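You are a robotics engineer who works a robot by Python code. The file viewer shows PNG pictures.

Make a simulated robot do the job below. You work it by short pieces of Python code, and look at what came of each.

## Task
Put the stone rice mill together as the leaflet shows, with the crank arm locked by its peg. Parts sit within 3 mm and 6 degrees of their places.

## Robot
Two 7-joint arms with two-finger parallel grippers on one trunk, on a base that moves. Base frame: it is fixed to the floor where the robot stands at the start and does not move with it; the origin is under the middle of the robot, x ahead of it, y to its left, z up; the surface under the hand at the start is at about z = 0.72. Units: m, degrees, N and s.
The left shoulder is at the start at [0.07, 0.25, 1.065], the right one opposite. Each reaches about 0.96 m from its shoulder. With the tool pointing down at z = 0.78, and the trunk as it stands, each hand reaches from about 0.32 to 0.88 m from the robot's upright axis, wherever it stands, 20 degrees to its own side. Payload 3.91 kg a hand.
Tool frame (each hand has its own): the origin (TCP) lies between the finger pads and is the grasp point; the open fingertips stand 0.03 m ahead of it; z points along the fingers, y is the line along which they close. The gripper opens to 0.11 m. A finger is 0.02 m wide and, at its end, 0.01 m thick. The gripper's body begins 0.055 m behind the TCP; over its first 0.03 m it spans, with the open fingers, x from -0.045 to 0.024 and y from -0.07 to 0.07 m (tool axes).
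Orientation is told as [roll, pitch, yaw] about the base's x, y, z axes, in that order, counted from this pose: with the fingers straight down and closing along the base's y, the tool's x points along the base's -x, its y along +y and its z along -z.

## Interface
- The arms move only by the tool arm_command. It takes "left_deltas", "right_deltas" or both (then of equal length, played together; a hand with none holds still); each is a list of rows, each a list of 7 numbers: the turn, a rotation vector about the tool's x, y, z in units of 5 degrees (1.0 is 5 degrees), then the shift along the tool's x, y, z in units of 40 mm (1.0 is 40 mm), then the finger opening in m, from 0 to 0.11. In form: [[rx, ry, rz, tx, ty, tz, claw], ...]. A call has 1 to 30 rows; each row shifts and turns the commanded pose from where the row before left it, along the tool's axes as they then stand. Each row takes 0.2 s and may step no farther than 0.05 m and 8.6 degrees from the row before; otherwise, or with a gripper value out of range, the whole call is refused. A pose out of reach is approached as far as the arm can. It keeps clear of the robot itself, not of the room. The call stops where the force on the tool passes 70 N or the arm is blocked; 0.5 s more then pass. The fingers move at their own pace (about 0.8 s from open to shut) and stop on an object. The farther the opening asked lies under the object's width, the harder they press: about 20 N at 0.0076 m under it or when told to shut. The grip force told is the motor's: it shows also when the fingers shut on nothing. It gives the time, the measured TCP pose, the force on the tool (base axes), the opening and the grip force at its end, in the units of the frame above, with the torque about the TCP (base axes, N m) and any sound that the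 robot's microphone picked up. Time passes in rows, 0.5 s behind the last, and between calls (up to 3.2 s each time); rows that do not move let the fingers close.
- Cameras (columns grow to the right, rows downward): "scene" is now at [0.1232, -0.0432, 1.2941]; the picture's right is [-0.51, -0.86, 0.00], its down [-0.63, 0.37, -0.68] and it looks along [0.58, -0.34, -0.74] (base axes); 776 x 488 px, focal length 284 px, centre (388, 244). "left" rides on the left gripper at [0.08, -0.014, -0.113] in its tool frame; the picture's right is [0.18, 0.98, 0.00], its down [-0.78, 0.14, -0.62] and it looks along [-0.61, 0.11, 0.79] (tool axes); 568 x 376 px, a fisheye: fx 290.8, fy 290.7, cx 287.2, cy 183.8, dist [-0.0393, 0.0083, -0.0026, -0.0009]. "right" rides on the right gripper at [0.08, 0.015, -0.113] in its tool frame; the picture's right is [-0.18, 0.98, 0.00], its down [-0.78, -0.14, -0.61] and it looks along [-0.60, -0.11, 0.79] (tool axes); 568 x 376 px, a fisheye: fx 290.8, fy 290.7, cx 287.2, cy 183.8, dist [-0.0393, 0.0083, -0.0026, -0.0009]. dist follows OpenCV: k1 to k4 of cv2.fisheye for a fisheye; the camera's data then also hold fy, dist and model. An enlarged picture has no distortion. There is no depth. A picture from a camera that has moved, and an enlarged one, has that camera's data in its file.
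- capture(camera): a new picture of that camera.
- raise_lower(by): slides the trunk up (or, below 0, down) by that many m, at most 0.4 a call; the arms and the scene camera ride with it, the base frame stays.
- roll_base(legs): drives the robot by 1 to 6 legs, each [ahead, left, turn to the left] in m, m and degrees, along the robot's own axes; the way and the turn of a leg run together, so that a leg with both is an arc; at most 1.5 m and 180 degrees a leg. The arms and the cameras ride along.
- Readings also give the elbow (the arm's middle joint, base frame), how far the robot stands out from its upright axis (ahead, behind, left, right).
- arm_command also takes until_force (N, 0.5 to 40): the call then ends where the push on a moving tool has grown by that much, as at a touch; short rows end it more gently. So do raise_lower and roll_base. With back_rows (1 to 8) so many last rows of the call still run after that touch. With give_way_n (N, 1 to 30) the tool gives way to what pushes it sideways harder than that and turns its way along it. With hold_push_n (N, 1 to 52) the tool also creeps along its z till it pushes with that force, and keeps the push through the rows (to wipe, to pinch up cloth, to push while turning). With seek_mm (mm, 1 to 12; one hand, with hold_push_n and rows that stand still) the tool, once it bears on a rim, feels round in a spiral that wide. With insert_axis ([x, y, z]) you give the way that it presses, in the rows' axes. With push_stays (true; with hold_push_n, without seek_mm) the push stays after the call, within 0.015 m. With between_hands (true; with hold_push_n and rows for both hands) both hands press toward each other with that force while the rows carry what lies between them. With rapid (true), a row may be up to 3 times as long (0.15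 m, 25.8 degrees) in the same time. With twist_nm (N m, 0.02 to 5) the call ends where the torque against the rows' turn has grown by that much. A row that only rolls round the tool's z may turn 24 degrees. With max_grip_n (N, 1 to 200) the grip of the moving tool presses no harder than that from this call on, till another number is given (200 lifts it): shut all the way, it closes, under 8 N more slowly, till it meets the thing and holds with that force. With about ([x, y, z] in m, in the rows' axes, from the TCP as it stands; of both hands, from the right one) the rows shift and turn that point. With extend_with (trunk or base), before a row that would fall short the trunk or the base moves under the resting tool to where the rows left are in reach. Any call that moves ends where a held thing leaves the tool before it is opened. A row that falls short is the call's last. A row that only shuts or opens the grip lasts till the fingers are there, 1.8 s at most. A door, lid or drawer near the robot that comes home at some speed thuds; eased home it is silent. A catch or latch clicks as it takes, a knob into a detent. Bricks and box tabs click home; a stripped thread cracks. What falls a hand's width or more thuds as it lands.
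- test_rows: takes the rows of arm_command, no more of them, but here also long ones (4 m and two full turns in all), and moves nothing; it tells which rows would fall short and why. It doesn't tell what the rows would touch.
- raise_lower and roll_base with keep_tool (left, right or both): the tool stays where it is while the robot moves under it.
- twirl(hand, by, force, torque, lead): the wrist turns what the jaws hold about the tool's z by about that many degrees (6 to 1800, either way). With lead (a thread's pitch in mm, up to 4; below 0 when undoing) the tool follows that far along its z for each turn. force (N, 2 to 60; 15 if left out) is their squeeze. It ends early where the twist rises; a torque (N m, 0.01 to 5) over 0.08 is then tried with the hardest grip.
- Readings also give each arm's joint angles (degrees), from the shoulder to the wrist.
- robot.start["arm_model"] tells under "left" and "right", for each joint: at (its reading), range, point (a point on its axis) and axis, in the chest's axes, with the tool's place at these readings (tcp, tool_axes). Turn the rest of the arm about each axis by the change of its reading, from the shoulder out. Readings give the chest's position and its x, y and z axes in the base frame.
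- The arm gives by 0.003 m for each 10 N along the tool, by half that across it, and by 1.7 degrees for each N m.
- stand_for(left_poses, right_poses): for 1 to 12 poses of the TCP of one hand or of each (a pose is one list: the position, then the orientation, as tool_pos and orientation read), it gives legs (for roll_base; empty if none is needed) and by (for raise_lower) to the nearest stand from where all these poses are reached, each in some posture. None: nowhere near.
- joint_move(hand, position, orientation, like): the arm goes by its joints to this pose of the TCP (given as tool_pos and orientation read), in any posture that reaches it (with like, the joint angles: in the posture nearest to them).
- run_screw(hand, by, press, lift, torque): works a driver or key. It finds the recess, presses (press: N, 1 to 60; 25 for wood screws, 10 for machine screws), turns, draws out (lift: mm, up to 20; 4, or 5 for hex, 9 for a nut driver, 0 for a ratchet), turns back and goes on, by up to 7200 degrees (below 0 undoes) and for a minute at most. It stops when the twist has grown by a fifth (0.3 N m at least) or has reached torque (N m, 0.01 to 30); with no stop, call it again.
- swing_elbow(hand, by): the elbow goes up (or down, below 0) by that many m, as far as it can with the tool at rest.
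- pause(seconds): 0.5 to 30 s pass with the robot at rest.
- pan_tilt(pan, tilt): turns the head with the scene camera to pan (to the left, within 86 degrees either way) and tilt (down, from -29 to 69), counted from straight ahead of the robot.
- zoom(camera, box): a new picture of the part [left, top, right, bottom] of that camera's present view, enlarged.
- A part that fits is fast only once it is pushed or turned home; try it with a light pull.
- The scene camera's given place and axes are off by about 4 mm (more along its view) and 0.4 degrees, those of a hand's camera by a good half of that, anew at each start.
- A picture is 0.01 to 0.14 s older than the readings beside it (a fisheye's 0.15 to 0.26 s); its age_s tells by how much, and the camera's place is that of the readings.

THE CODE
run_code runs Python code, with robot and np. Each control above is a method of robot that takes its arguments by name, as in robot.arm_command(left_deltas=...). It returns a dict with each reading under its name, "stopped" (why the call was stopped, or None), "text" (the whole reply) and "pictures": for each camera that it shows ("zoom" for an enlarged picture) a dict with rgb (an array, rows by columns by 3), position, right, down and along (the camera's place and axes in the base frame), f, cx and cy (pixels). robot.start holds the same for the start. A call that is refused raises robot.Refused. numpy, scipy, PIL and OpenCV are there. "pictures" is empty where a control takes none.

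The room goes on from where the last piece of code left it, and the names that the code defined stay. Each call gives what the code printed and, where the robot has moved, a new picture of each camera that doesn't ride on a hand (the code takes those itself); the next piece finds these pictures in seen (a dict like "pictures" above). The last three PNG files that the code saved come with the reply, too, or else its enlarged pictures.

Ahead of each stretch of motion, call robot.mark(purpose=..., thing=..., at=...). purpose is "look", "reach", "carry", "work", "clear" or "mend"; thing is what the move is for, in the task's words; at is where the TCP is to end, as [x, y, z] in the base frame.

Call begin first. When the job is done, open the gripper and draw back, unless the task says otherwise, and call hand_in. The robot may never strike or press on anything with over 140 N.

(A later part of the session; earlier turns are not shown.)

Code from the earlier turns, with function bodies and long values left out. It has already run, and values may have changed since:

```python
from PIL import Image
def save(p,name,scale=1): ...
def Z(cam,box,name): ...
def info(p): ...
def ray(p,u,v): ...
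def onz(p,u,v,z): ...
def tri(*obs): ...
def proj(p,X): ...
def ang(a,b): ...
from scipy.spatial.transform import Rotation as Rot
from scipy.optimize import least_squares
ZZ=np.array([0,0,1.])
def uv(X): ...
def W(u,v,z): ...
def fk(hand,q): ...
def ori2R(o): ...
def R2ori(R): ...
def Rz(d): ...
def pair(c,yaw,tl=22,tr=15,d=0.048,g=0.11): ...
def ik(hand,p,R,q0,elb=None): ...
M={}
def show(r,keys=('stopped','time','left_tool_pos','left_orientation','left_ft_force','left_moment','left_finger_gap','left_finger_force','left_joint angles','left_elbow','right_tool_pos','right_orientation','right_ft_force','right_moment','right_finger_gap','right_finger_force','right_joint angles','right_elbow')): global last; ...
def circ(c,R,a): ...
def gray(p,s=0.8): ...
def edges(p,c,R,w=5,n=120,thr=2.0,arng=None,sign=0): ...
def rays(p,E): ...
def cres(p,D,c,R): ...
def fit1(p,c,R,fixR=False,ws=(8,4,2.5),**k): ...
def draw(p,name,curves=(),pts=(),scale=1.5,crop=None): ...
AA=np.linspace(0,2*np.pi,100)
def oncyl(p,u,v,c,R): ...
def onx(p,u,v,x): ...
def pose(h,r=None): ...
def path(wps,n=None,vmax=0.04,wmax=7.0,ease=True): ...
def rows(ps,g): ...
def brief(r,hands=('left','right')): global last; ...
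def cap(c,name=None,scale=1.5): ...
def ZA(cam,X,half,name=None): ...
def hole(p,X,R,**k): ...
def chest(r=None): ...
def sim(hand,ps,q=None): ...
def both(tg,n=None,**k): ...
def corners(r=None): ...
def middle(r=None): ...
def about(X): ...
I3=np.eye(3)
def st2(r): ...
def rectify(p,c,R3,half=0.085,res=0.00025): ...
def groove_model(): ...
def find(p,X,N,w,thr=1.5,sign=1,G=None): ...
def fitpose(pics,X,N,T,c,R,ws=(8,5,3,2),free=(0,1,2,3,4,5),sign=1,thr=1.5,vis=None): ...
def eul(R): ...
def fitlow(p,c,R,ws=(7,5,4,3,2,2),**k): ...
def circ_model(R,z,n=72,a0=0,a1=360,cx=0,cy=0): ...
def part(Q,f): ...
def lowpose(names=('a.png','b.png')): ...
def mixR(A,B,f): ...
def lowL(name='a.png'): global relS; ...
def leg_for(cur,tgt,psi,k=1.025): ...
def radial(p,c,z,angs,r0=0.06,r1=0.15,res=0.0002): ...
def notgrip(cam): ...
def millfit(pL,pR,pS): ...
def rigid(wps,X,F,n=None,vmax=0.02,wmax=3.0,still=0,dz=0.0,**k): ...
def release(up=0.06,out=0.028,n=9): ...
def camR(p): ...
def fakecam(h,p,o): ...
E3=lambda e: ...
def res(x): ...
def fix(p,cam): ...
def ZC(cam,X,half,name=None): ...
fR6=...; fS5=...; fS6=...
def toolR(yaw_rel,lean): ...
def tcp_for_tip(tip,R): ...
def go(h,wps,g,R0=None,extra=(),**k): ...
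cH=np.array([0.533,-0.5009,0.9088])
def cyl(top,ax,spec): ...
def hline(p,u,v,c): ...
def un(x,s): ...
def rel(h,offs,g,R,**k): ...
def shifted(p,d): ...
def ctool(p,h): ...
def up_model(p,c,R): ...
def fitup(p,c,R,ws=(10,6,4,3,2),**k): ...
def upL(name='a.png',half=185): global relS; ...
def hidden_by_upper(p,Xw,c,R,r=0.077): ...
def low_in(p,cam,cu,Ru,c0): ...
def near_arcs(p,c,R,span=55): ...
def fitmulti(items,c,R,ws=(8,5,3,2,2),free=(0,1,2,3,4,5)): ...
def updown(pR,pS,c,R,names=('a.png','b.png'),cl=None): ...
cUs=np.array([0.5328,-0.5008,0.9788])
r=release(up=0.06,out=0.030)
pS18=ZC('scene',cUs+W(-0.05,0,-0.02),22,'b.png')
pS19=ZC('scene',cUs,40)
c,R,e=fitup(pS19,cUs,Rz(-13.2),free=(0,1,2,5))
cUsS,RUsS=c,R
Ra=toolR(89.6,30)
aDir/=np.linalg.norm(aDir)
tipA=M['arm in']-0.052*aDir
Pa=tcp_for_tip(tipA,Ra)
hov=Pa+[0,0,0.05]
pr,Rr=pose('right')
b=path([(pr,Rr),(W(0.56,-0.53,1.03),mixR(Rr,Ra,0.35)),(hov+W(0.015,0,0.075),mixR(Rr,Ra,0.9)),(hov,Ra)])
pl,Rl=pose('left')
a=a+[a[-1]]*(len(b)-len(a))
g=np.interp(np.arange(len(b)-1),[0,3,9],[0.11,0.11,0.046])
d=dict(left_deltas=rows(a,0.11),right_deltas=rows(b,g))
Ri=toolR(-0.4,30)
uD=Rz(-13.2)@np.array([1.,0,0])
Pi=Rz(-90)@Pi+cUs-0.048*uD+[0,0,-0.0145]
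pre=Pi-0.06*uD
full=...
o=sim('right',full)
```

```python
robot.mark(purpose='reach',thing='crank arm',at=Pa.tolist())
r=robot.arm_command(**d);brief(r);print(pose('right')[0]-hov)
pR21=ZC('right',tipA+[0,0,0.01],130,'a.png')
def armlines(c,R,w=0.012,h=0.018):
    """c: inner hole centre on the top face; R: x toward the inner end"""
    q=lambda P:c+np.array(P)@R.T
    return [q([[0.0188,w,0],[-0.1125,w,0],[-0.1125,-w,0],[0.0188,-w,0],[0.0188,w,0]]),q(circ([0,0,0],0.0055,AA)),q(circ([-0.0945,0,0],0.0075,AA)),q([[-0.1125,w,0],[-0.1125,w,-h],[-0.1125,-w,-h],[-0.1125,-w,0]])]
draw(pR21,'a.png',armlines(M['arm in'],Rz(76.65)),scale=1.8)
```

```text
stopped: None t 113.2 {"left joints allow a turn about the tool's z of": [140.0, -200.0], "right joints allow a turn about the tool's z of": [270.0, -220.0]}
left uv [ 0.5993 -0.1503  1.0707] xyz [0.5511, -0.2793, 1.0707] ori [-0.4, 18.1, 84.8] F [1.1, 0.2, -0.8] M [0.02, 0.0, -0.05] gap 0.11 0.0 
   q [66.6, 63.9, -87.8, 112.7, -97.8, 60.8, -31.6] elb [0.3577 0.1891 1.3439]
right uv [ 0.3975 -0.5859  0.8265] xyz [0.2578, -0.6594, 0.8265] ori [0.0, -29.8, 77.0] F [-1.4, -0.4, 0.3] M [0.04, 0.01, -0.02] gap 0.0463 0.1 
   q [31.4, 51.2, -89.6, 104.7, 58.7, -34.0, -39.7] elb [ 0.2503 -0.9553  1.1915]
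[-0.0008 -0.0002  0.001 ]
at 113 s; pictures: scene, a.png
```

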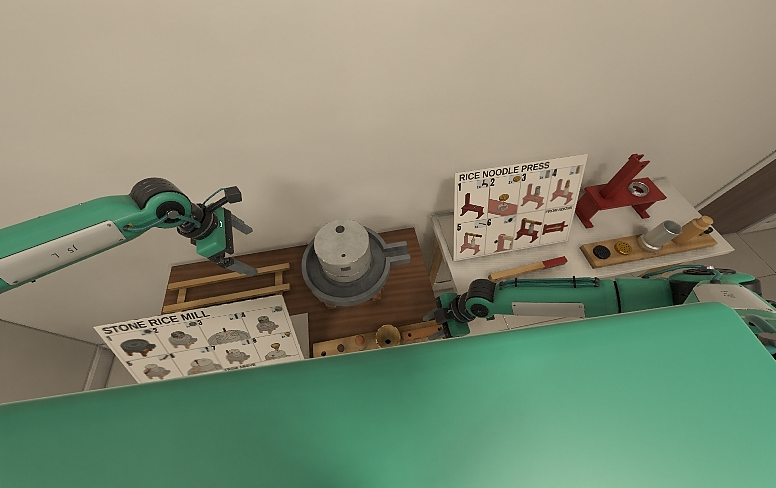

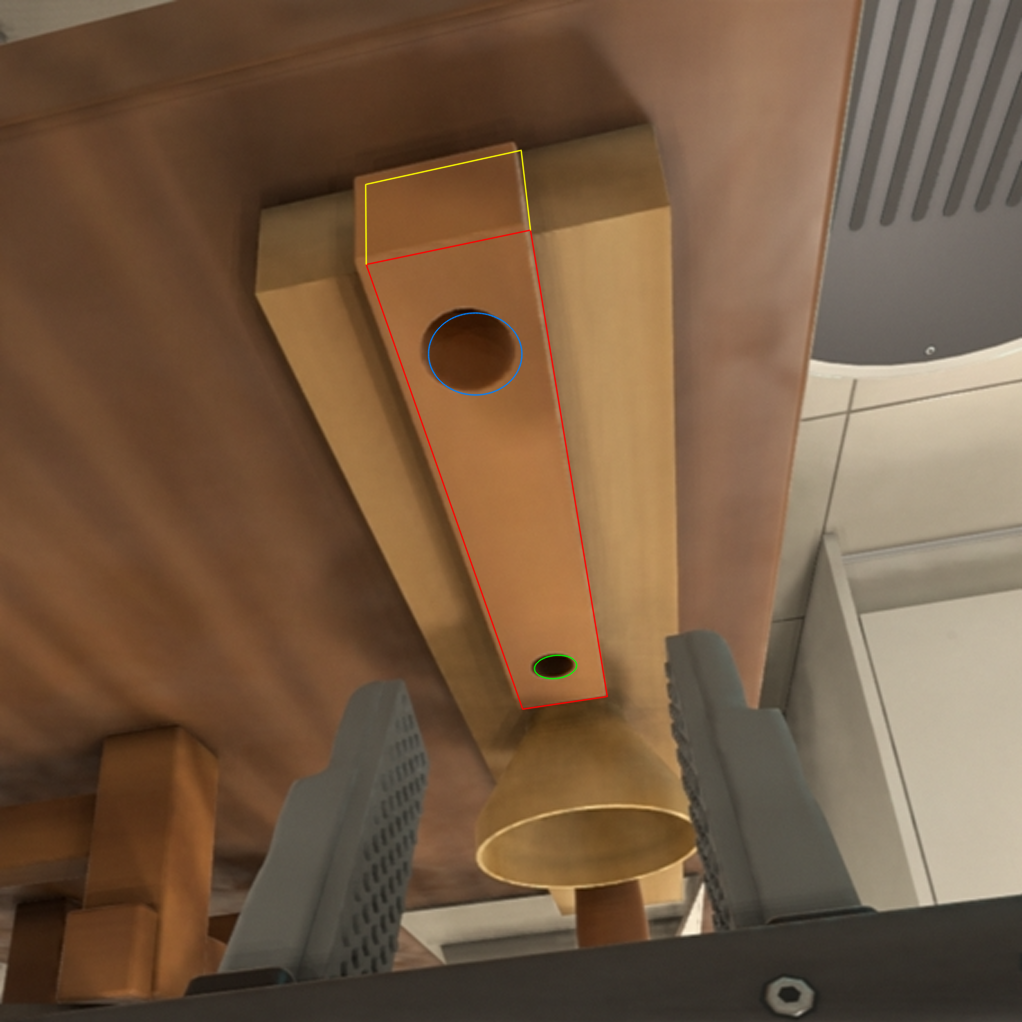

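```python
def line_model(a,b,n,N):
    a,b=np.array(a,float),np.array(b,float);X=a+(b-a)*np.linspace(0.04,0.96,n)[:,None];T=np.tile((b-a)/np.linalg.norm(b-a),(n,1));return X,np.tile(np.array(N,float),(n,1)),T
def arm_model(fingers=False):
    w=0.012;m=[circ_model(0.0055,0,24),circ_model(0.0075,0,32,cx=-0.095),line_model([-0.113,w,0],[-0.113,-w,0],12,[-1,0,0]),line_model([-0.113,w,-0.018],[-0.113,-w,-0.018],12,[0,0,-1])]
    for s in (1,-1):
        for a,b in ([(-0.113,0.018)] if not fingers else [(-0.113,-0.075),(-0.02,0.018)]): m.append(line_model([a,s*w,0],[b,s*w,0],40 if not fingers else 15,[0,s,0]))
    X,N,T=[np.concatenate(x) for x in zip(*m)];return X,N,T,np.r_[np.ones(56),np.zeros(len(X)-56)]
def fitarm(p,c,R,fingers=False,**k):
    X,N,T,sg=arm_model(fingers);return fitpose([p],X,N,T,c,R,sign=sg,thr=1.0,**k)
cA,RA,e=fitarm(pR21,M['arm in'],Rz(76.65),free=(0,1,2,5),ws=(7,5,3,2));print(cA,eul(RA),e)
draw(pR21,'a.png',armlines(cA,RA),scale=1.8)
Ra2=ori2R([0,-30,eul(RA)[2]]);tipA=cA-0.052*RA[:,0]-[0,0,0.0102]+0.0004*Ra2[:,1]
mv=tcp_for_tip(tipA,Ra2)-ctool(pR21,'right');print(mv)
ps=path([(np.zeros(3),Ra),(mv,Ra2)],vmax=0.017)
r=robot.arm_command(right_deltas=rows(ps,np.linspace(0.046,0.038,len(ps)-1)));brief(r,['right'])
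if r['stopped'] is None and np.linalg.norm(r['right_ft_force'])<4:
    r=robot.arm_command(right_deltas=[[0,0,0,0,0,0,0.0]]*2);brief(r,['right'])
pR22=ZC('right',tipA+[0,0,0.01],140);cA2,RA2,e=fitarm(pR22,cA,RA,True,free=(0,1,2,5),ws=(10,7,5,3,2));print(cA2,eul(RA2),e)
draw(pR22,'b.png',armlines(cA2,RA2),scale=1.8)
```

```text
[ 0.2746 -0.5955  0.7609] [ 0.    0.   76.72] (145, 0.53)
[ 0.0016 -0.0008 -0.0503]
stopped: None t 115.1 {"right joints allow a turn about the tool's z of": [280.0, -250.0]}
right uv [ 0.3993 -0.5848  0.7758] xyz [0.2598, -0.6587, 0.7758] ori [0.2, -29.8, 76.5] F [0.0, 0.2, 0.6] M [-0.03, -0.01, 0.01] gap 0.0383 0.1 
   q [31.0, 46.9, -92.6, 95.7, 62.3, -28.9, -44.2] elb [ 0.2618 -0.9358  1.1697]
stopped: None t 115.8 {'left_mean force': [-0.08, -0.11, 0.27], 'right_mean force': [0.12, 0.08, 0.11], "right joints allow a turn about the tool's z of": [280.0, -250.0]}
right uv [ 0.3992 -0.5845  0.776 ] xyz [0.2598, -0.6584, 0.776] ori [0.4, -29.7, 76.5] F [-0.3, 0.3, -0.6] M [-0.01, 0.0, 0.01] gap 0.0237 20.6 
   q [31.0, 46.9, -92.6, 95.7, 62.3, -29.1, -44.1] elb [ 0.2618 -0.9358  1.1697]
[ 0.2756 -0.5958  0.7628] [ 0.    0.   76.38] (125, 0.29)
at 116 s; pictures: scene, a.png, b.png
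```

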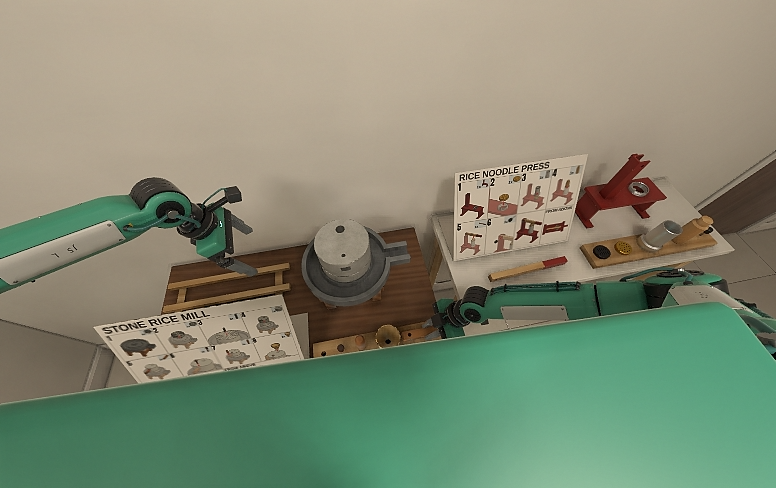

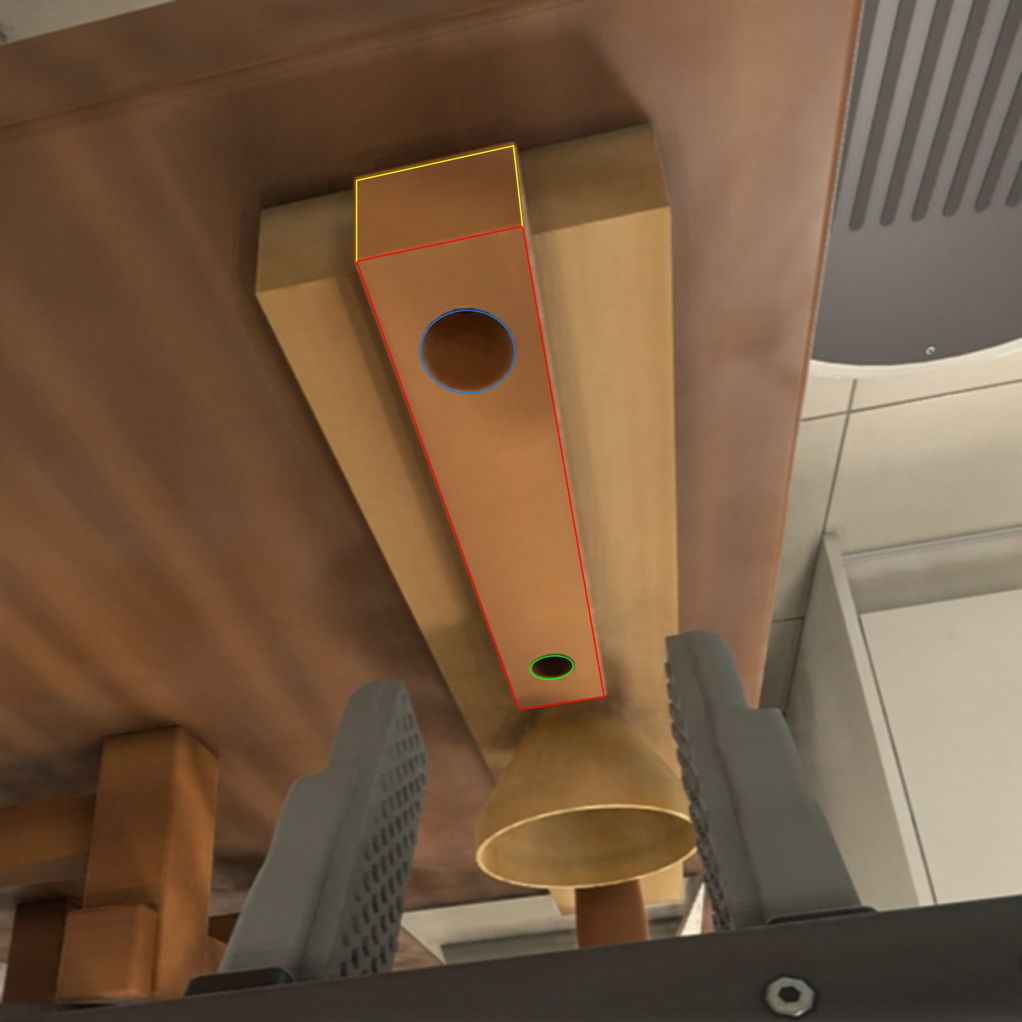

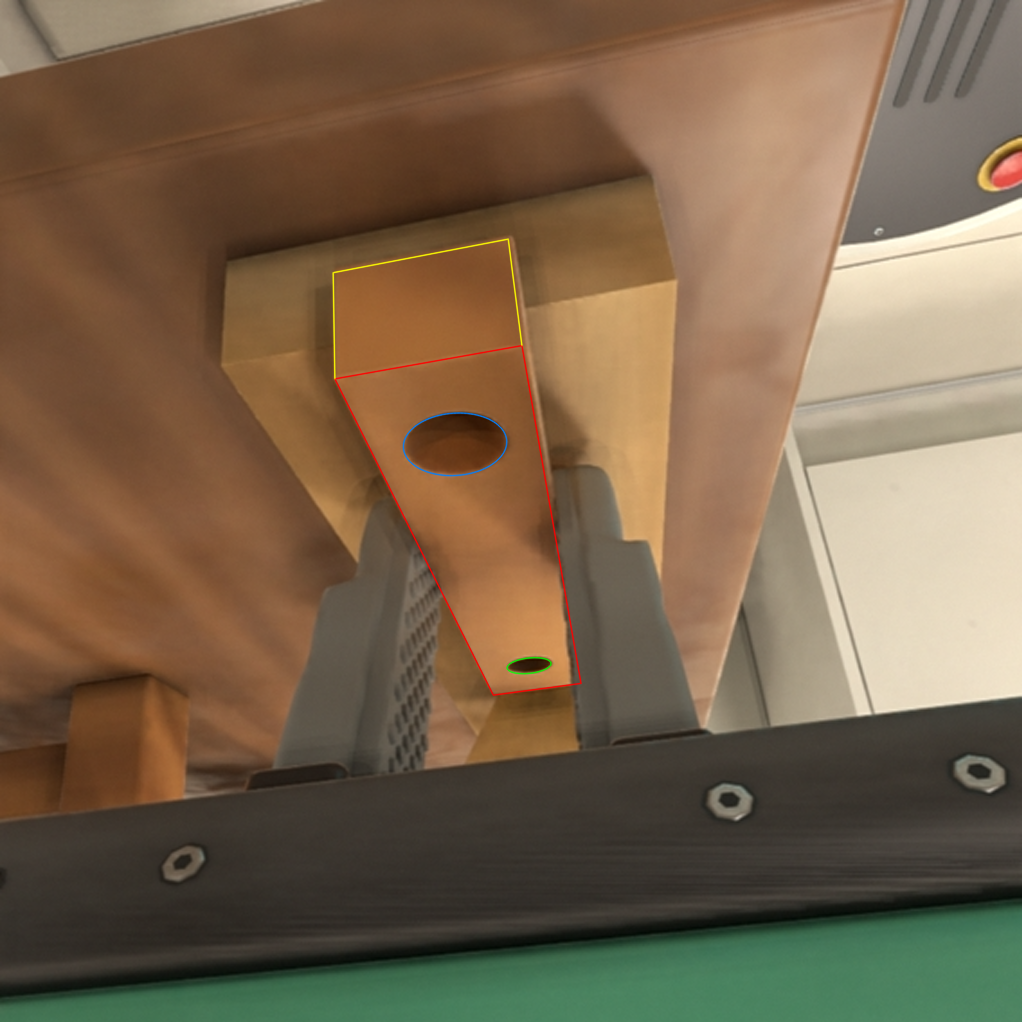

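```python
relA=(camR(pR22).T@(cA2-pR22['position']),camR(pR22).T@RA2)
pr,Rr=pose('right');pc=ctool(pR22,'right');armT=(Rr.T@(cA2-pc),Rr.T@RA2);print(armT[0],eul(armT[1]))
RAg=Rz(-13.2);Ri=RAg@armT[1].T;cAg=cUs-0.048*uD-[0,0,0.0172];Pi=cAg-Ri@armT[0];pre=Pi-0.064*uD
ps=path([(pr,Rr),(pr+W(0,-0.008,0.035),Rr),(pr+W(0,0.02,0.13),mixR(Rr,Ri,0.2)),(pre+W(-0.035,-0.035,-0.002),mixR(Rr,Ri,0.88)),(pre,Ri)],vmax=0.033,wmax=6.5)
print(np.array([np.r_[uv(p),uv(p+R@(armT[0]+armT[1]@[0.022,0,-0.018]))] for p,R in ps]))
rw=rows(ps,0.0);t=robot.test_rows(right_deltas=rw+rows([(pre,Ri),(Pi,Ri)],0.0))['text'];print(t)
robot.mark(purpose='carry',thing='crank arm into the upper stone',at=Pi.tolist())
if t.startswith('every'):
    r=robot.arm_command(right_deltas=rw);brief(r,['right']);print(pose('right')[0]-pre)
    pR23=ZC('right',cAg-0.03*uD,150,'a.png');pR24=ZC('right',cAg-0.035*uD,48,'b.png')
```

```text
[-0.0508 -0.0007  0.0461] [ 179.47  -29.7  -179.64]
[[ 0.3992 -0.5845  0.776   0.4007 -0.4955  0.7431]
 [ 0.3992 -0.588   0.7861  0.4007 -0.499   0.7532]
 [ 0.3992 -0.5923  0.807   0.4007 -0.5033  0.7741]
 [ 0.3992 -0.5895  0.8389  0.4039 -0.5006  0.806 ]
 [ 0.3991 -0.5814  0.8698  0.4123 -0.4934  0.8369]
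 [ 0.3991 -0.5715  0.8947  0.4219 -0.4854  0.8618]
 [ 0.3993 -0.5601  0.9108  0.4314 -0.4771  0.8779]
 [ 0.3993 -0.5468  0.923   0.4403 -0.4678  0.8901]
 [ 0.3992 -0.5319  0.9336  0.4487 -0.458   0.9007]
 [ 0.3993 -0.5159  0.9429  0.4566 -0.4478  0.91  ]
 [ 0.3997 -0.4989  0.9509  0.4642 -0.4375  0.918 ]
 [ 0.4007 -0.4812  0.9577  0.4716 -0.4274  0.9248]
 [ 0.4025 -0.4632  0.9633  0.4788 -0.4174  0.9305]
 [ 0.4053 -0.4449  0.9679  0.4862 -0.4079  0.935 ]
 [ 0.4093 -0.4267  0.9714  0.4938 -0.3988  0.9386]
 [ 0.4147 -0.4088  0.974   0.5018 -0.3903  0.9411]
 [ 0.4275 -0.3899  0.9756  0.5161 -0.3811  0.9427]
 [ 0.4435 -0.3759  0.9763  0.5324 -0.3735  0.9434]
 [ 0.4515 -0.3689  0.9765  0.5405 -0.3697  0.9436]]
every row is in reach
stopped: None t 120.3 {"right joints allow a turn about the tool's z of": [80.0, -330.0]}
right uv [ 0.4506 -0.3716  0.9763] xyz [0.3571, -0.4622, 0.9763] ori [0.6, -29.8, -13.1] F [0.1, 0.3, -1.0] M [0.03, 0.03, -0.01] gap 0.0237 20.0 
   q [9.3, 7.9, -64.3, 114.8, -14.3, -96.4, 58.8] elb [ 0.203  -0.6956  1.0283]
[-0.0015 -0.0025 -0.0002]
at 120 s; pictures: scene, a.png, b.png
```

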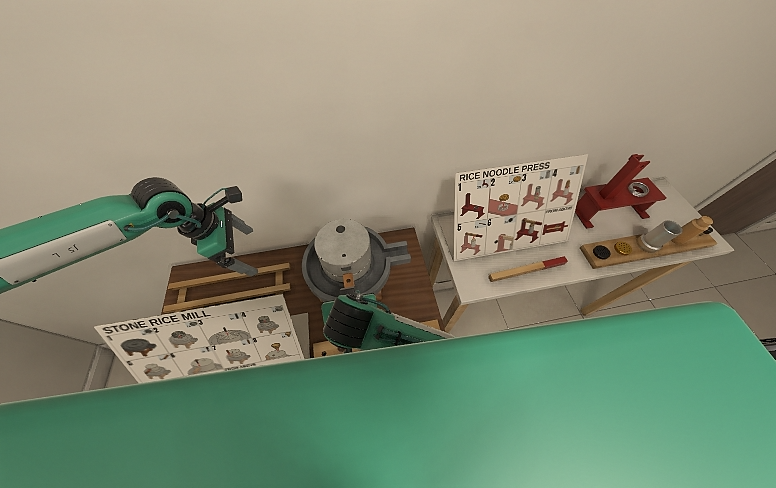

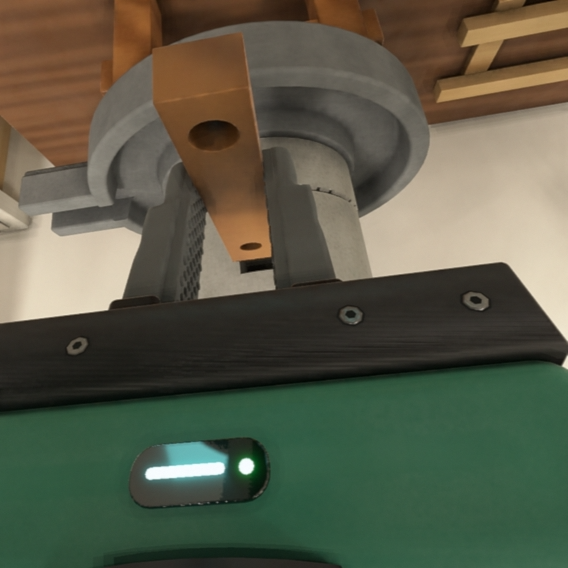

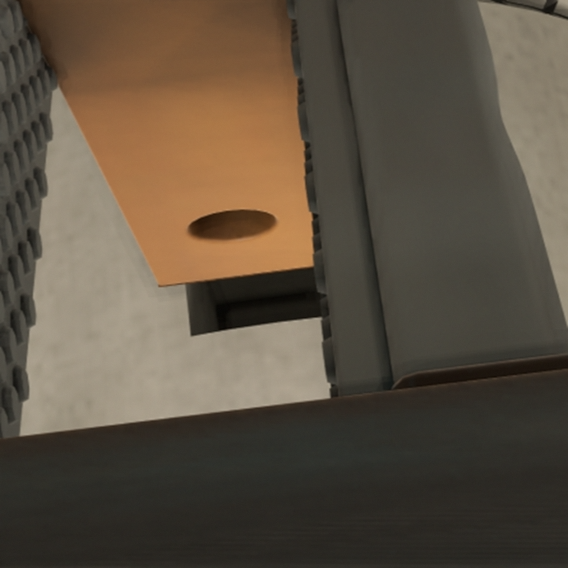

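```python
def armnow(p):
    c=p['position']+camR(p)@relA[0];R=camR(p)@relA[1];return c,R
cA0,RA0=armnow(pR23);c,R,e=fitarm(pR23,cA0,RA0,True,ws=(6,4,3,2));print('arm pred',cA0,eul(RA0),'fit',c,eul(R),e)
pS19=ZC('scene',cUs+W(-0.03,0,-0.02),40);cu,Ru,e=fitup(pS19,cUs,Rz(-13.2),free=(0,1,2,5));print('S upper',cu,eul(Ru),e)
pS20=ZC('scene',cAg-0.04*uD,17)
# the mortise's top corner on the robot's right, in the hand camera, at the stone's known distance
def mortise(cu,Ru): return cu+np.array([[-0.0739,0.01285,-0.0165],[-0.0739,-0.01285,-0.0165],[-0.0739,-0.01285,-0.0359],[-0.0739,0.01285,-0.0359],[-0.0739,0.01285,-0.0165]])@Ru.T
draw(pR24,'a.png',armlines(cA0,RA0)[:2]+[mortise(cUs,RAg)],scale=1.6)
draw(pS20,'b.png',armlines(cA0,RA0)[:2]+[mortise(cu,Ru)],scale=1.5)
```

```text
arm pred [ 0.4227 -0.4782  0.9618] [  0.27  -0.13 -13.12] fit [ 0.4219 -0.4779  0.9617] [  0.63   0.47 -13.21] (127, 0.21)
S upper [ 0.5336 -0.5007  0.9777] [  0.     0.   -13.18] (211, 0.26)
at 120 s; pictures: a.png, b.png
```

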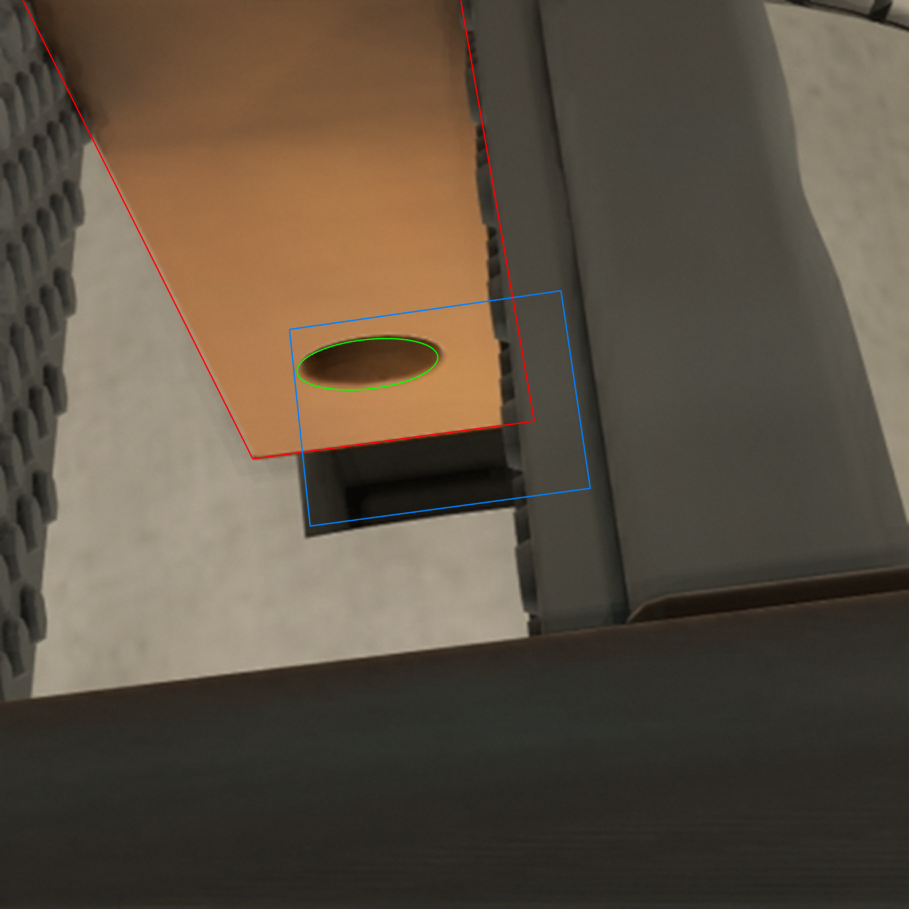

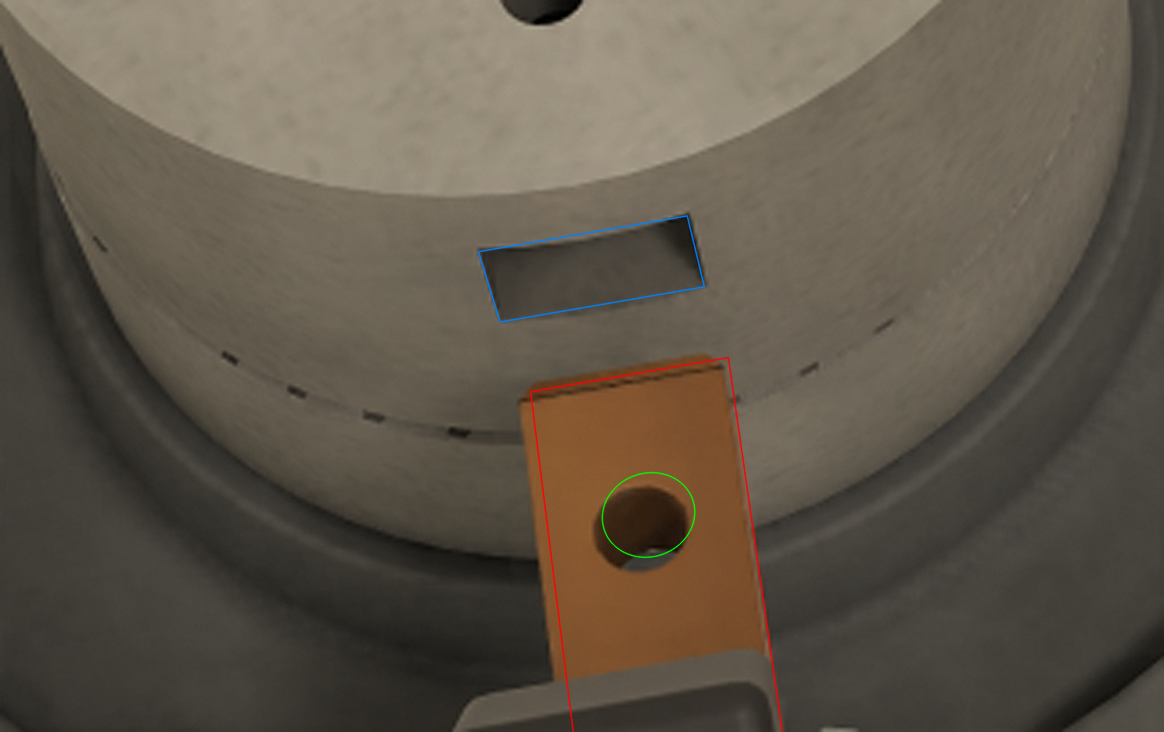

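```python
def anchor(p,u,v,X):
    o,d=ray(p,u,v);e=X-o;return shifted(p,e-d*(e@d))
mc=mortise(cu,Ru)[1];qR=anchor(pR24,un(306,1.6),un(537,1.6),mc)
X1,e1=tri((qR,un(253,1.6),un(458,1.6)),(pS20,un(724,1.5),un(367,1.5)));print('corner',Ru.T@(X1-cu),e1)
X2,e2=tri((qR,un(370,1.6),un(360,1.6)),(pS20,un(641,1.5),un(529,1.5)));print('hole',Ru.T@(X2-cu),e2)
print('scene only, at that height',[Ru.T@(onz(pS20,un(a,1.5),un(b,1.5),X1[2])-cu) for a,b in [(724,367),(520,402),(641,529),(556,678)]])
```

```text
corner [-0.0946 -0.0146 -0.0178] [0.0001, 0.0001]
hole [-0.1139 -0.0022 -0.0179] [0.0, 0.0]
scene only, at that height [array([-0.0946, -0.0146, -0.0178]), array([-0.0945,  0.0102, -0.0178]), array([-0.114 , -0.0022, -0.0178]), array([-0.1311,  0.0099, -0.0178])]
at 120 s; pictures: none, as the robot has not moved
```

```python
vD=np.cross(ZZ,uD);Ri2=Rot.from_rotvec(np.radians(-0.4)*uD).as_matrix()@Ri
cor=0.0022*vD+0.0006*ZZ+np.cross(np.radians(-0.4)*uD,pose('right')[0]-X2)
ps=[(np.zeros(3),Ri),(cor*0.6+0.003*uD,Ri2)]+[(cor+x*uD,Ri2) for x in np.arange(0.007,0.036,0.004)]
r=robot.arm_command(right_deltas=rows(ps,0.0),until_force=6);brief(r,['right'])
pR24=ZC('right',cAg-0.025*uD,48,'a.png');pS20=ZC('scene',cAg-0.03*uD,20,'b.png')
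```

```text
stopped: stopped in row 7 (right hand): the force on the tool changed by as much as was asked; the commanded pose now lies on the row's line, as far along as the tool got t 122.2 {"right joints allow a turn about the tool's z of": [80.0, -320.0], 'stopped in row 7 (right hand)': "the force on the tool changed by as much as was asked; the commanded pose now lies on the row's line, as far along as the tool got"}
right uv [ 0.472  -0.3704  0.9772] xyz [0.3782, -0.4658, 0.9772] ori [0.3, -30.2, -13.0] F [0.3, 0.0, 0.5] M [-0.06, -0.11, 0.02] gap 0.0237 20.0 
   q [10.8, 7.0, -62.8, 112.6, -13.3, -95.4, 57.7] elb [ 0.2118 -0.686   1.0271]
at 122 s; pictures: scene, a.png, b.png
```

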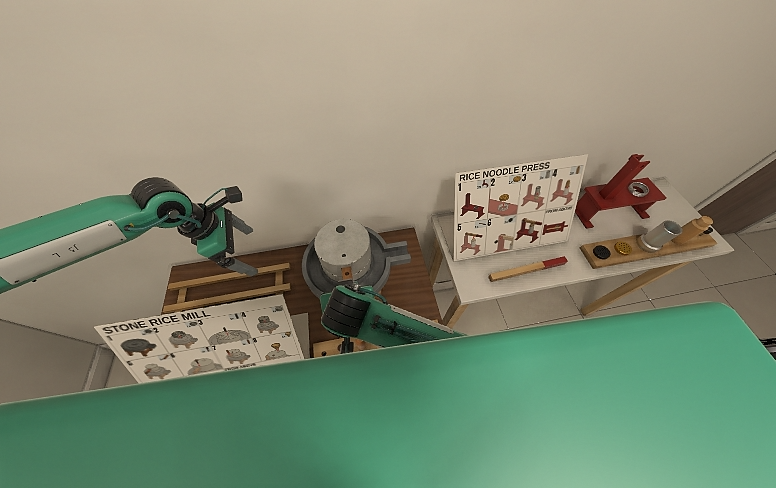

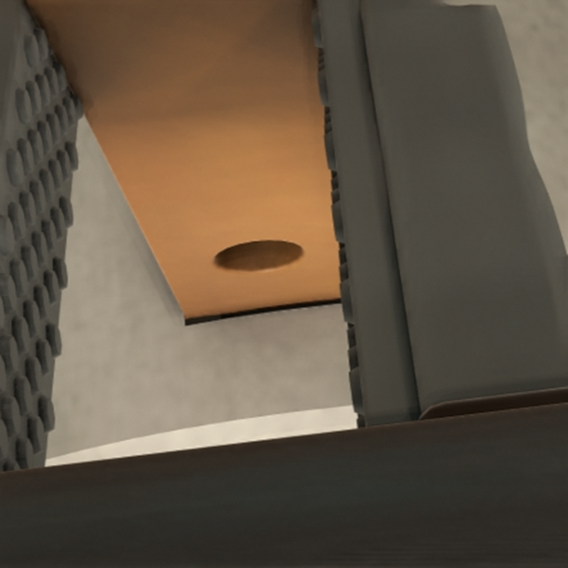

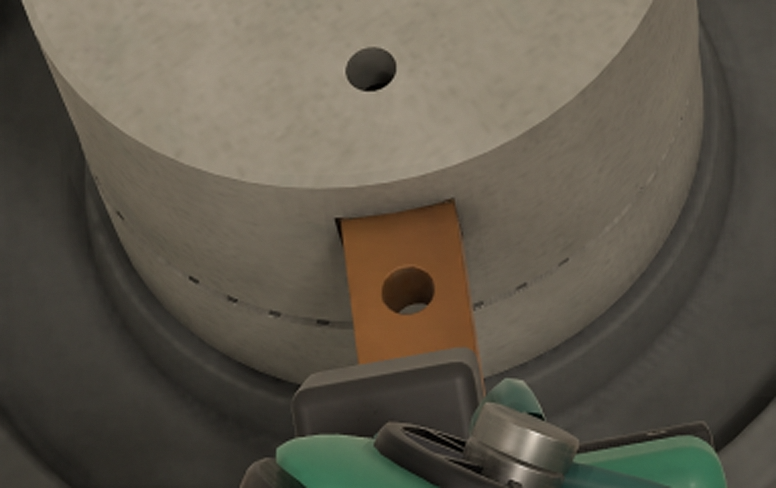

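```python
pR23=ZC('right',cAg-0.03*uD,150);cA0,RA0=armnow(pR23);c,R,e=fitarm(pR23,cA0,RA0,True,ws=(6,4,3,2));print('arm pred',cA0,eul(RA0),'fit',c,eul(R),e)
pS19=ZC('scene',cUs+W(-0.03,0,-0.02),40);cu,Ru,e=fitup(pS19,cUs,Rz(-13.2),free=(0,1,2,5));print('S upper',cu,eul(Ru),e)
mc=mortise(cu,Ru)[1];qR=anchor(pR24,185,325,mc)
X2,e2=tri((qR,259,255.5),(pS20,408,290.5));print('hole',Ru.T@(X2-cu),e2)
pS21=ZC('scene',cAg-0.035*uD,12)
draw(pS21,'a.png',armlines(X2,Ru)[:2]+[mortise(cu,Ru)],scale=1.6)
draw(qR,'b.png',armlines(X2,Ru)[:2]+[mortise(cu,Ru)],scale=1.8)
r=robot.test_rows(right_deltas=[[0,0,0,0,0,0,0]]);print(last['right_ft_force'],last['right_moment'])
```

```text
arm pred [ 0.4425 -0.4803  0.9629] [  0.07  -0.4  -13.08] fit [ 0.4417 -0.4801  0.963 ] [  0.02   0.02 -13.26] (131, 0.25)
S upper [ 0.5333 -0.5007  0.9782] [  0.     0.   -13.26] (210, 0.26)
hole [-0.0931 -0.0006 -0.018 ] [0.0001, 0.0001]
[0.3, 0.0, 0.5] [-0.06, -0.11, 0.02]
at 122 s; pictures: scene, a.png, b.png
```

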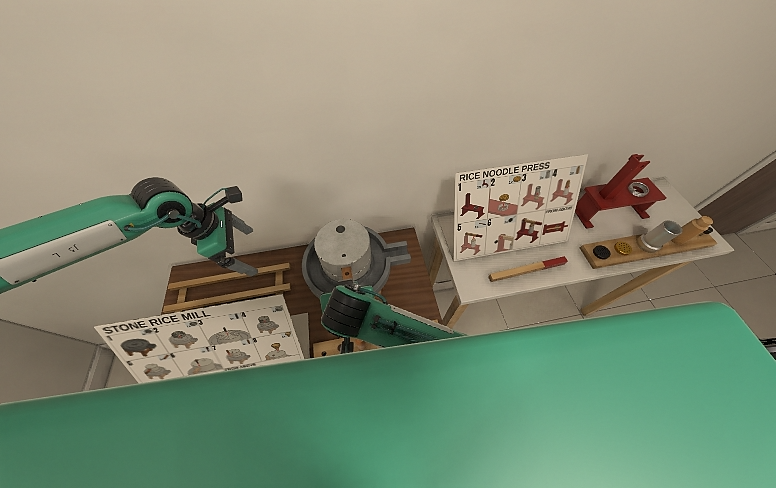

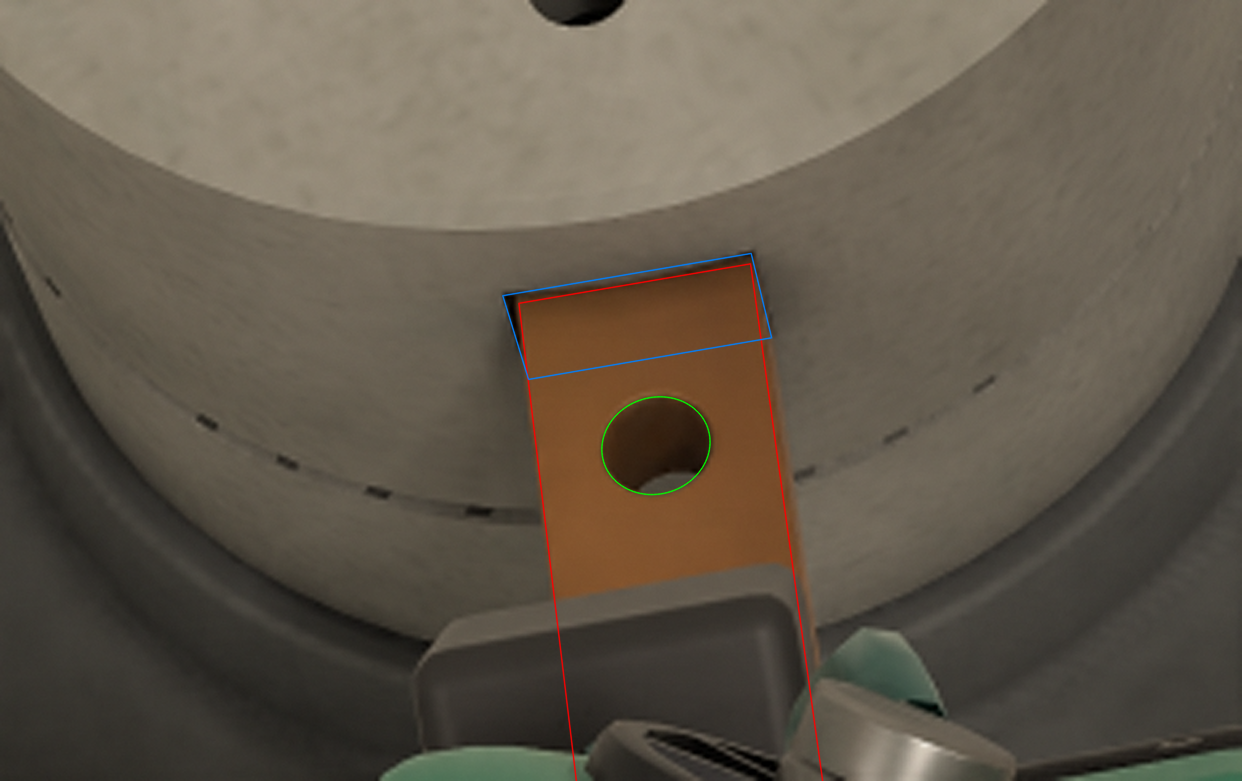

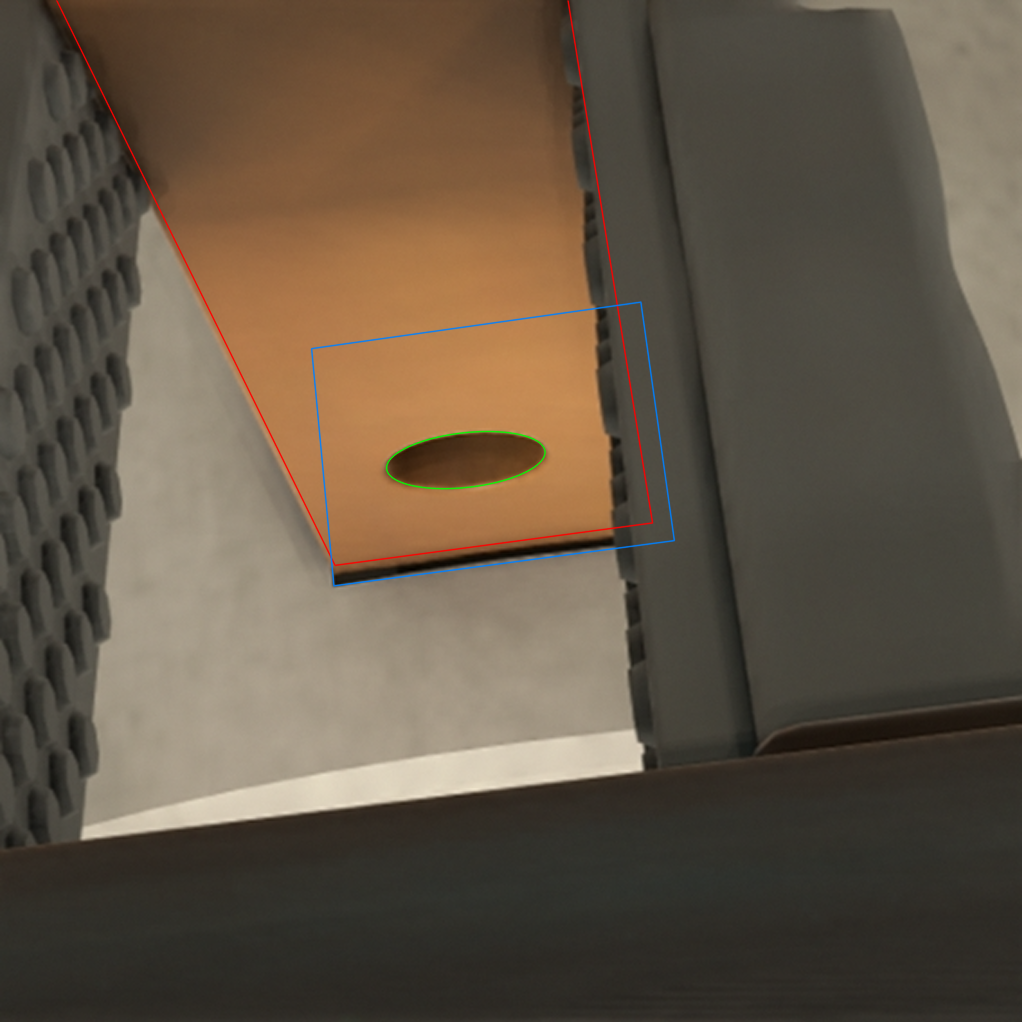

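```python
cor=0.0007*vD+0.0014*ZZ
ps=[(np.zeros(3),Ri2),(cor,Ri2)]+[(cor+x*uD,Ri2) for x in np.r_[0.002,np.arange(0.005,0.05,0.004)]]
r=robot.arm_command(right_deltas=rows(ps,0.0),until_force=10);brief(r,['right'])
pR23=ZC('right',cAg-0.03*uD,150);cA0,RA0=armnow(pR23);c,R,e=fitarm(pR23,cA0,RA0,True,ws=(6,4,3,2),free=(0,1,2));print('arm pred',cA0,eul(RA0),'fit',c,e,'goal',cAg,Ru.T@(cA0-cAg))
pR24=ZC('right',cAg-0.03*uD,70,'a.png');pS20=ZC('scene',cAg-0.02*uD,25,'b.png')
```

```text
stopped: None t 125.5 {"right joints allow a turn about the tool's z of": [70.0, -320.0]}
right uv [ 0.5164 -0.3681  0.9797] xyz [0.422, -0.4734, 0.9797] ori [0.2, -29.6, -13.1] F [-5.6, -0.7, -1.3] M [-0.04, 0.21, -0.1] gap 0.0237 20.1 
   q [14.5, 4.9, -59.0, 107.4, -9.6, -93.8, 55.0] elb [ 0.2425 -0.6722  1.0359]
arm pred [ 0.4876 -0.4899  0.9622] [ -0.04   0.05 -13.29] fit [ 0.4867 -0.4892  0.963 ] (84, 0.24) goal [ 0.4861 -0.4898  0.9616] [0.0015 0.0003 0.0006]
at 125 s; pictures: scene, a.png, b.png
```

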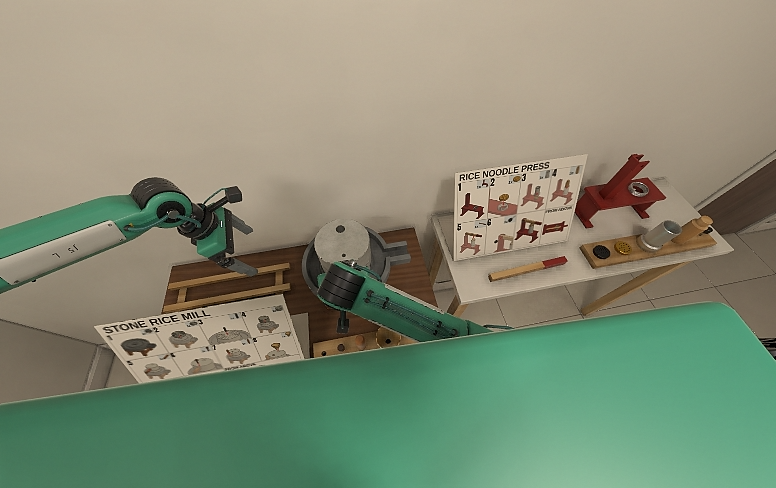

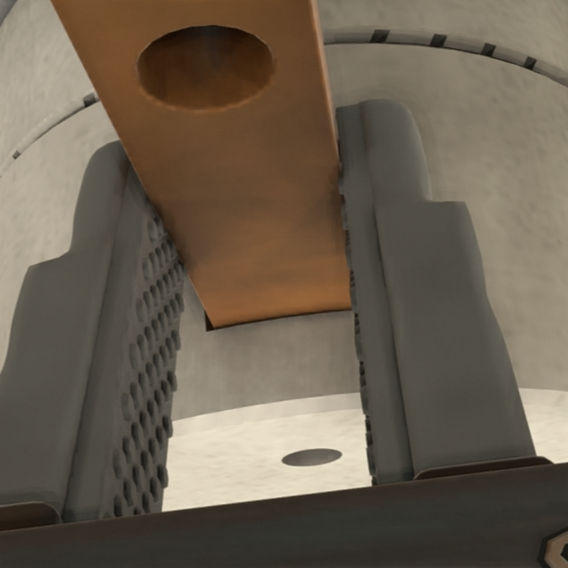

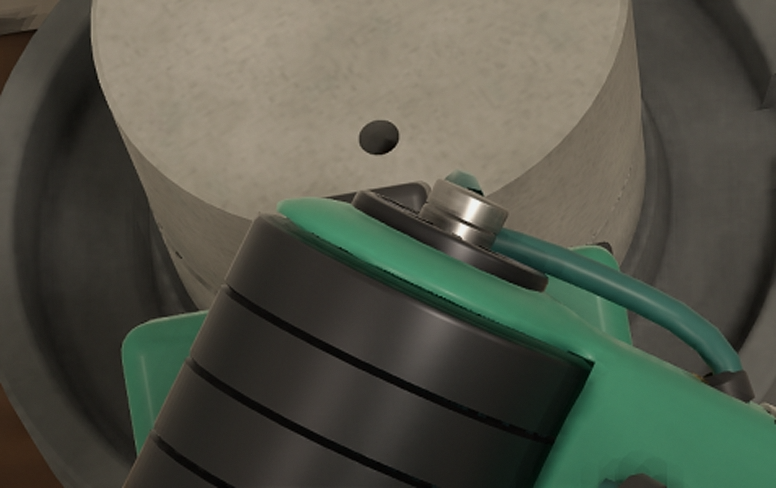

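```python
ph=np.array([-0.048,0,0]);mcr=np.array([-0.0739,-0.01285,-0.0165])
def f(x): return np.r_[proj(pR24,x+Ru@ph)[0]-[311.5,457.5],proj(pR24,x+Ru@mcr)[0]-[207,331]]
s=least_squares(f,cu);print(s.x,s.fun)
for cc in (cA0,c): print('arm hole rel. peg hole',Ru.T@(cc-s.x)-ph)
m=near_arcs(pR23,s.x,Ru,50);draw(pR23,'a.png',armlines(cA0,RA0)+[circ(s.x,0.0735,AA),circ(s.x-[0,0,0.0685],0.075,AA),circ(s.x+Ru@ph,0.0053,AA)],scale=1.8)
```

```text
[ 0.5364 -0.5019  0.9781] [-0.4525  0.3686  0.4168 -0.3395]
arm hole rel. peg hole [-0.0022  0.0005 -0.016 ]
arm hole rel. peg hole [-0.0033  0.001  -0.0151]
at 125 s; pictures: a.png
```

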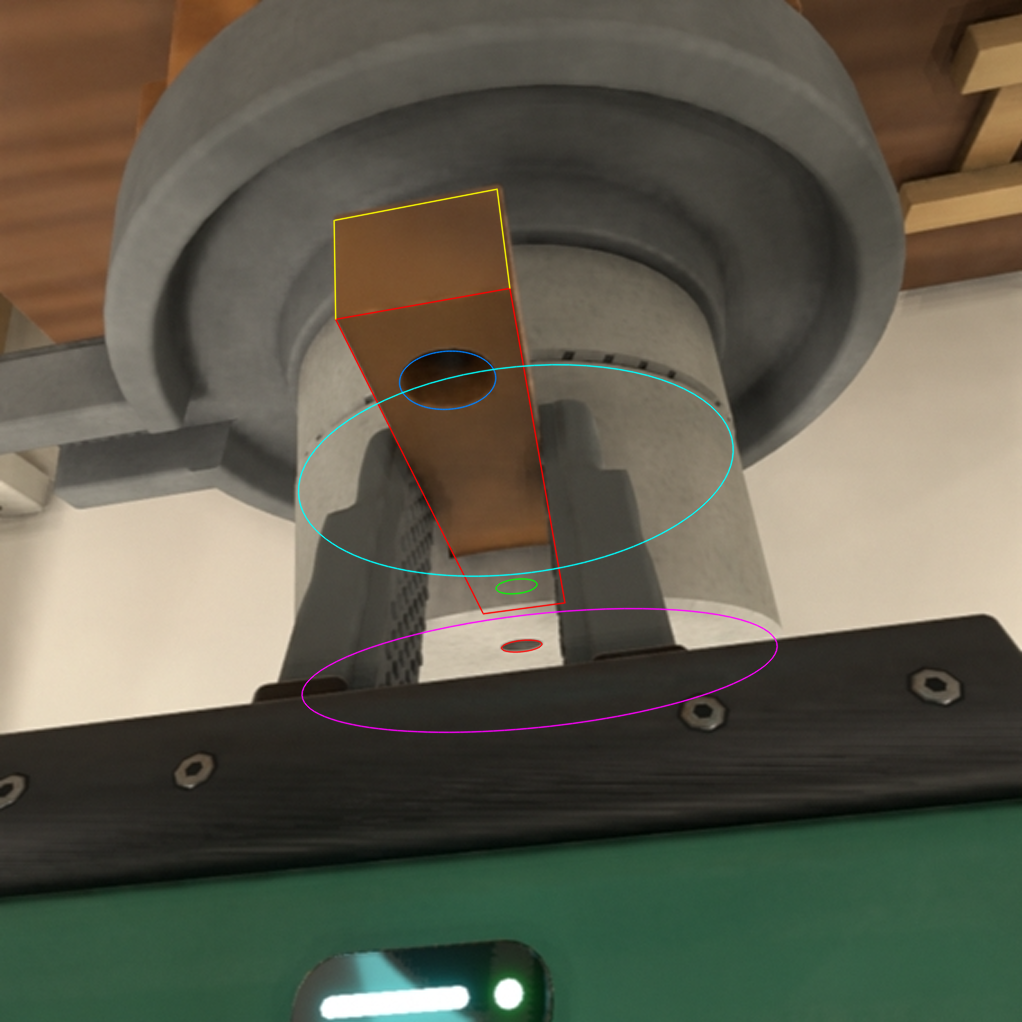

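```python
def sil_model(p,c,r,z0,z1,n=20):
    o=np.array(p['position'])-c;D=np.hypot(*o[:2]);a0=np.arctan2(o[1],o[0]);out=[]
    for s in (1,-1):
        a=a0+s*np.arccos(r/D);N=np.array([np.cos(a),np.sin(a),0]);out.append(line_model(N*r+[0,0,z0],N*r+[0,0,z1],n,N))
    return out
c=cu.copy()
for it in range(2):
    m=sil_model(pR23,c,0.075,-0.055,-0.02)+[circ_model(0.0053,0,20,cx=-0.048*np.cos(np.radians(-13.2)),cy=-0.048*np.sin(np.radians(-13.2))),circ_model(0.075,-0.0015,20,115,135),circ_model(0.075,-0.0015,12,166,176)]
    Xm,Nm,Tm=[np.concatenate(x) for x in zip(*m)]
    c,R,e=fitpose([pR23],Xm,Nm,Tm,c,I3,free=(0,1,2),sign=np.r_[np.zeros(40),np.ones(20),np.zeros(32)],thr=1.0,ws=(6,4,3,2));print(c,e,Ru.T@(cA0-c)-ph)
draw(pR23,'a.png',armlines(cA0,RA0)+[circ(c,0.0735,AA),circ(c-[0,0,0.0685],0.075,AA),circ(c+Ru@ph,0.0053,AA)],scale=1.8)
```

```text
[ 0.5339 -0.5011  0.9783] (92, 0.22) [ 0.0004  0.0003 -0.0161]
[ 0.5339 -0.5011  0.9783] (92, 0.21) [ 0.0004  0.0003 -0.0161]
at 125 s; pictures: a.png
```

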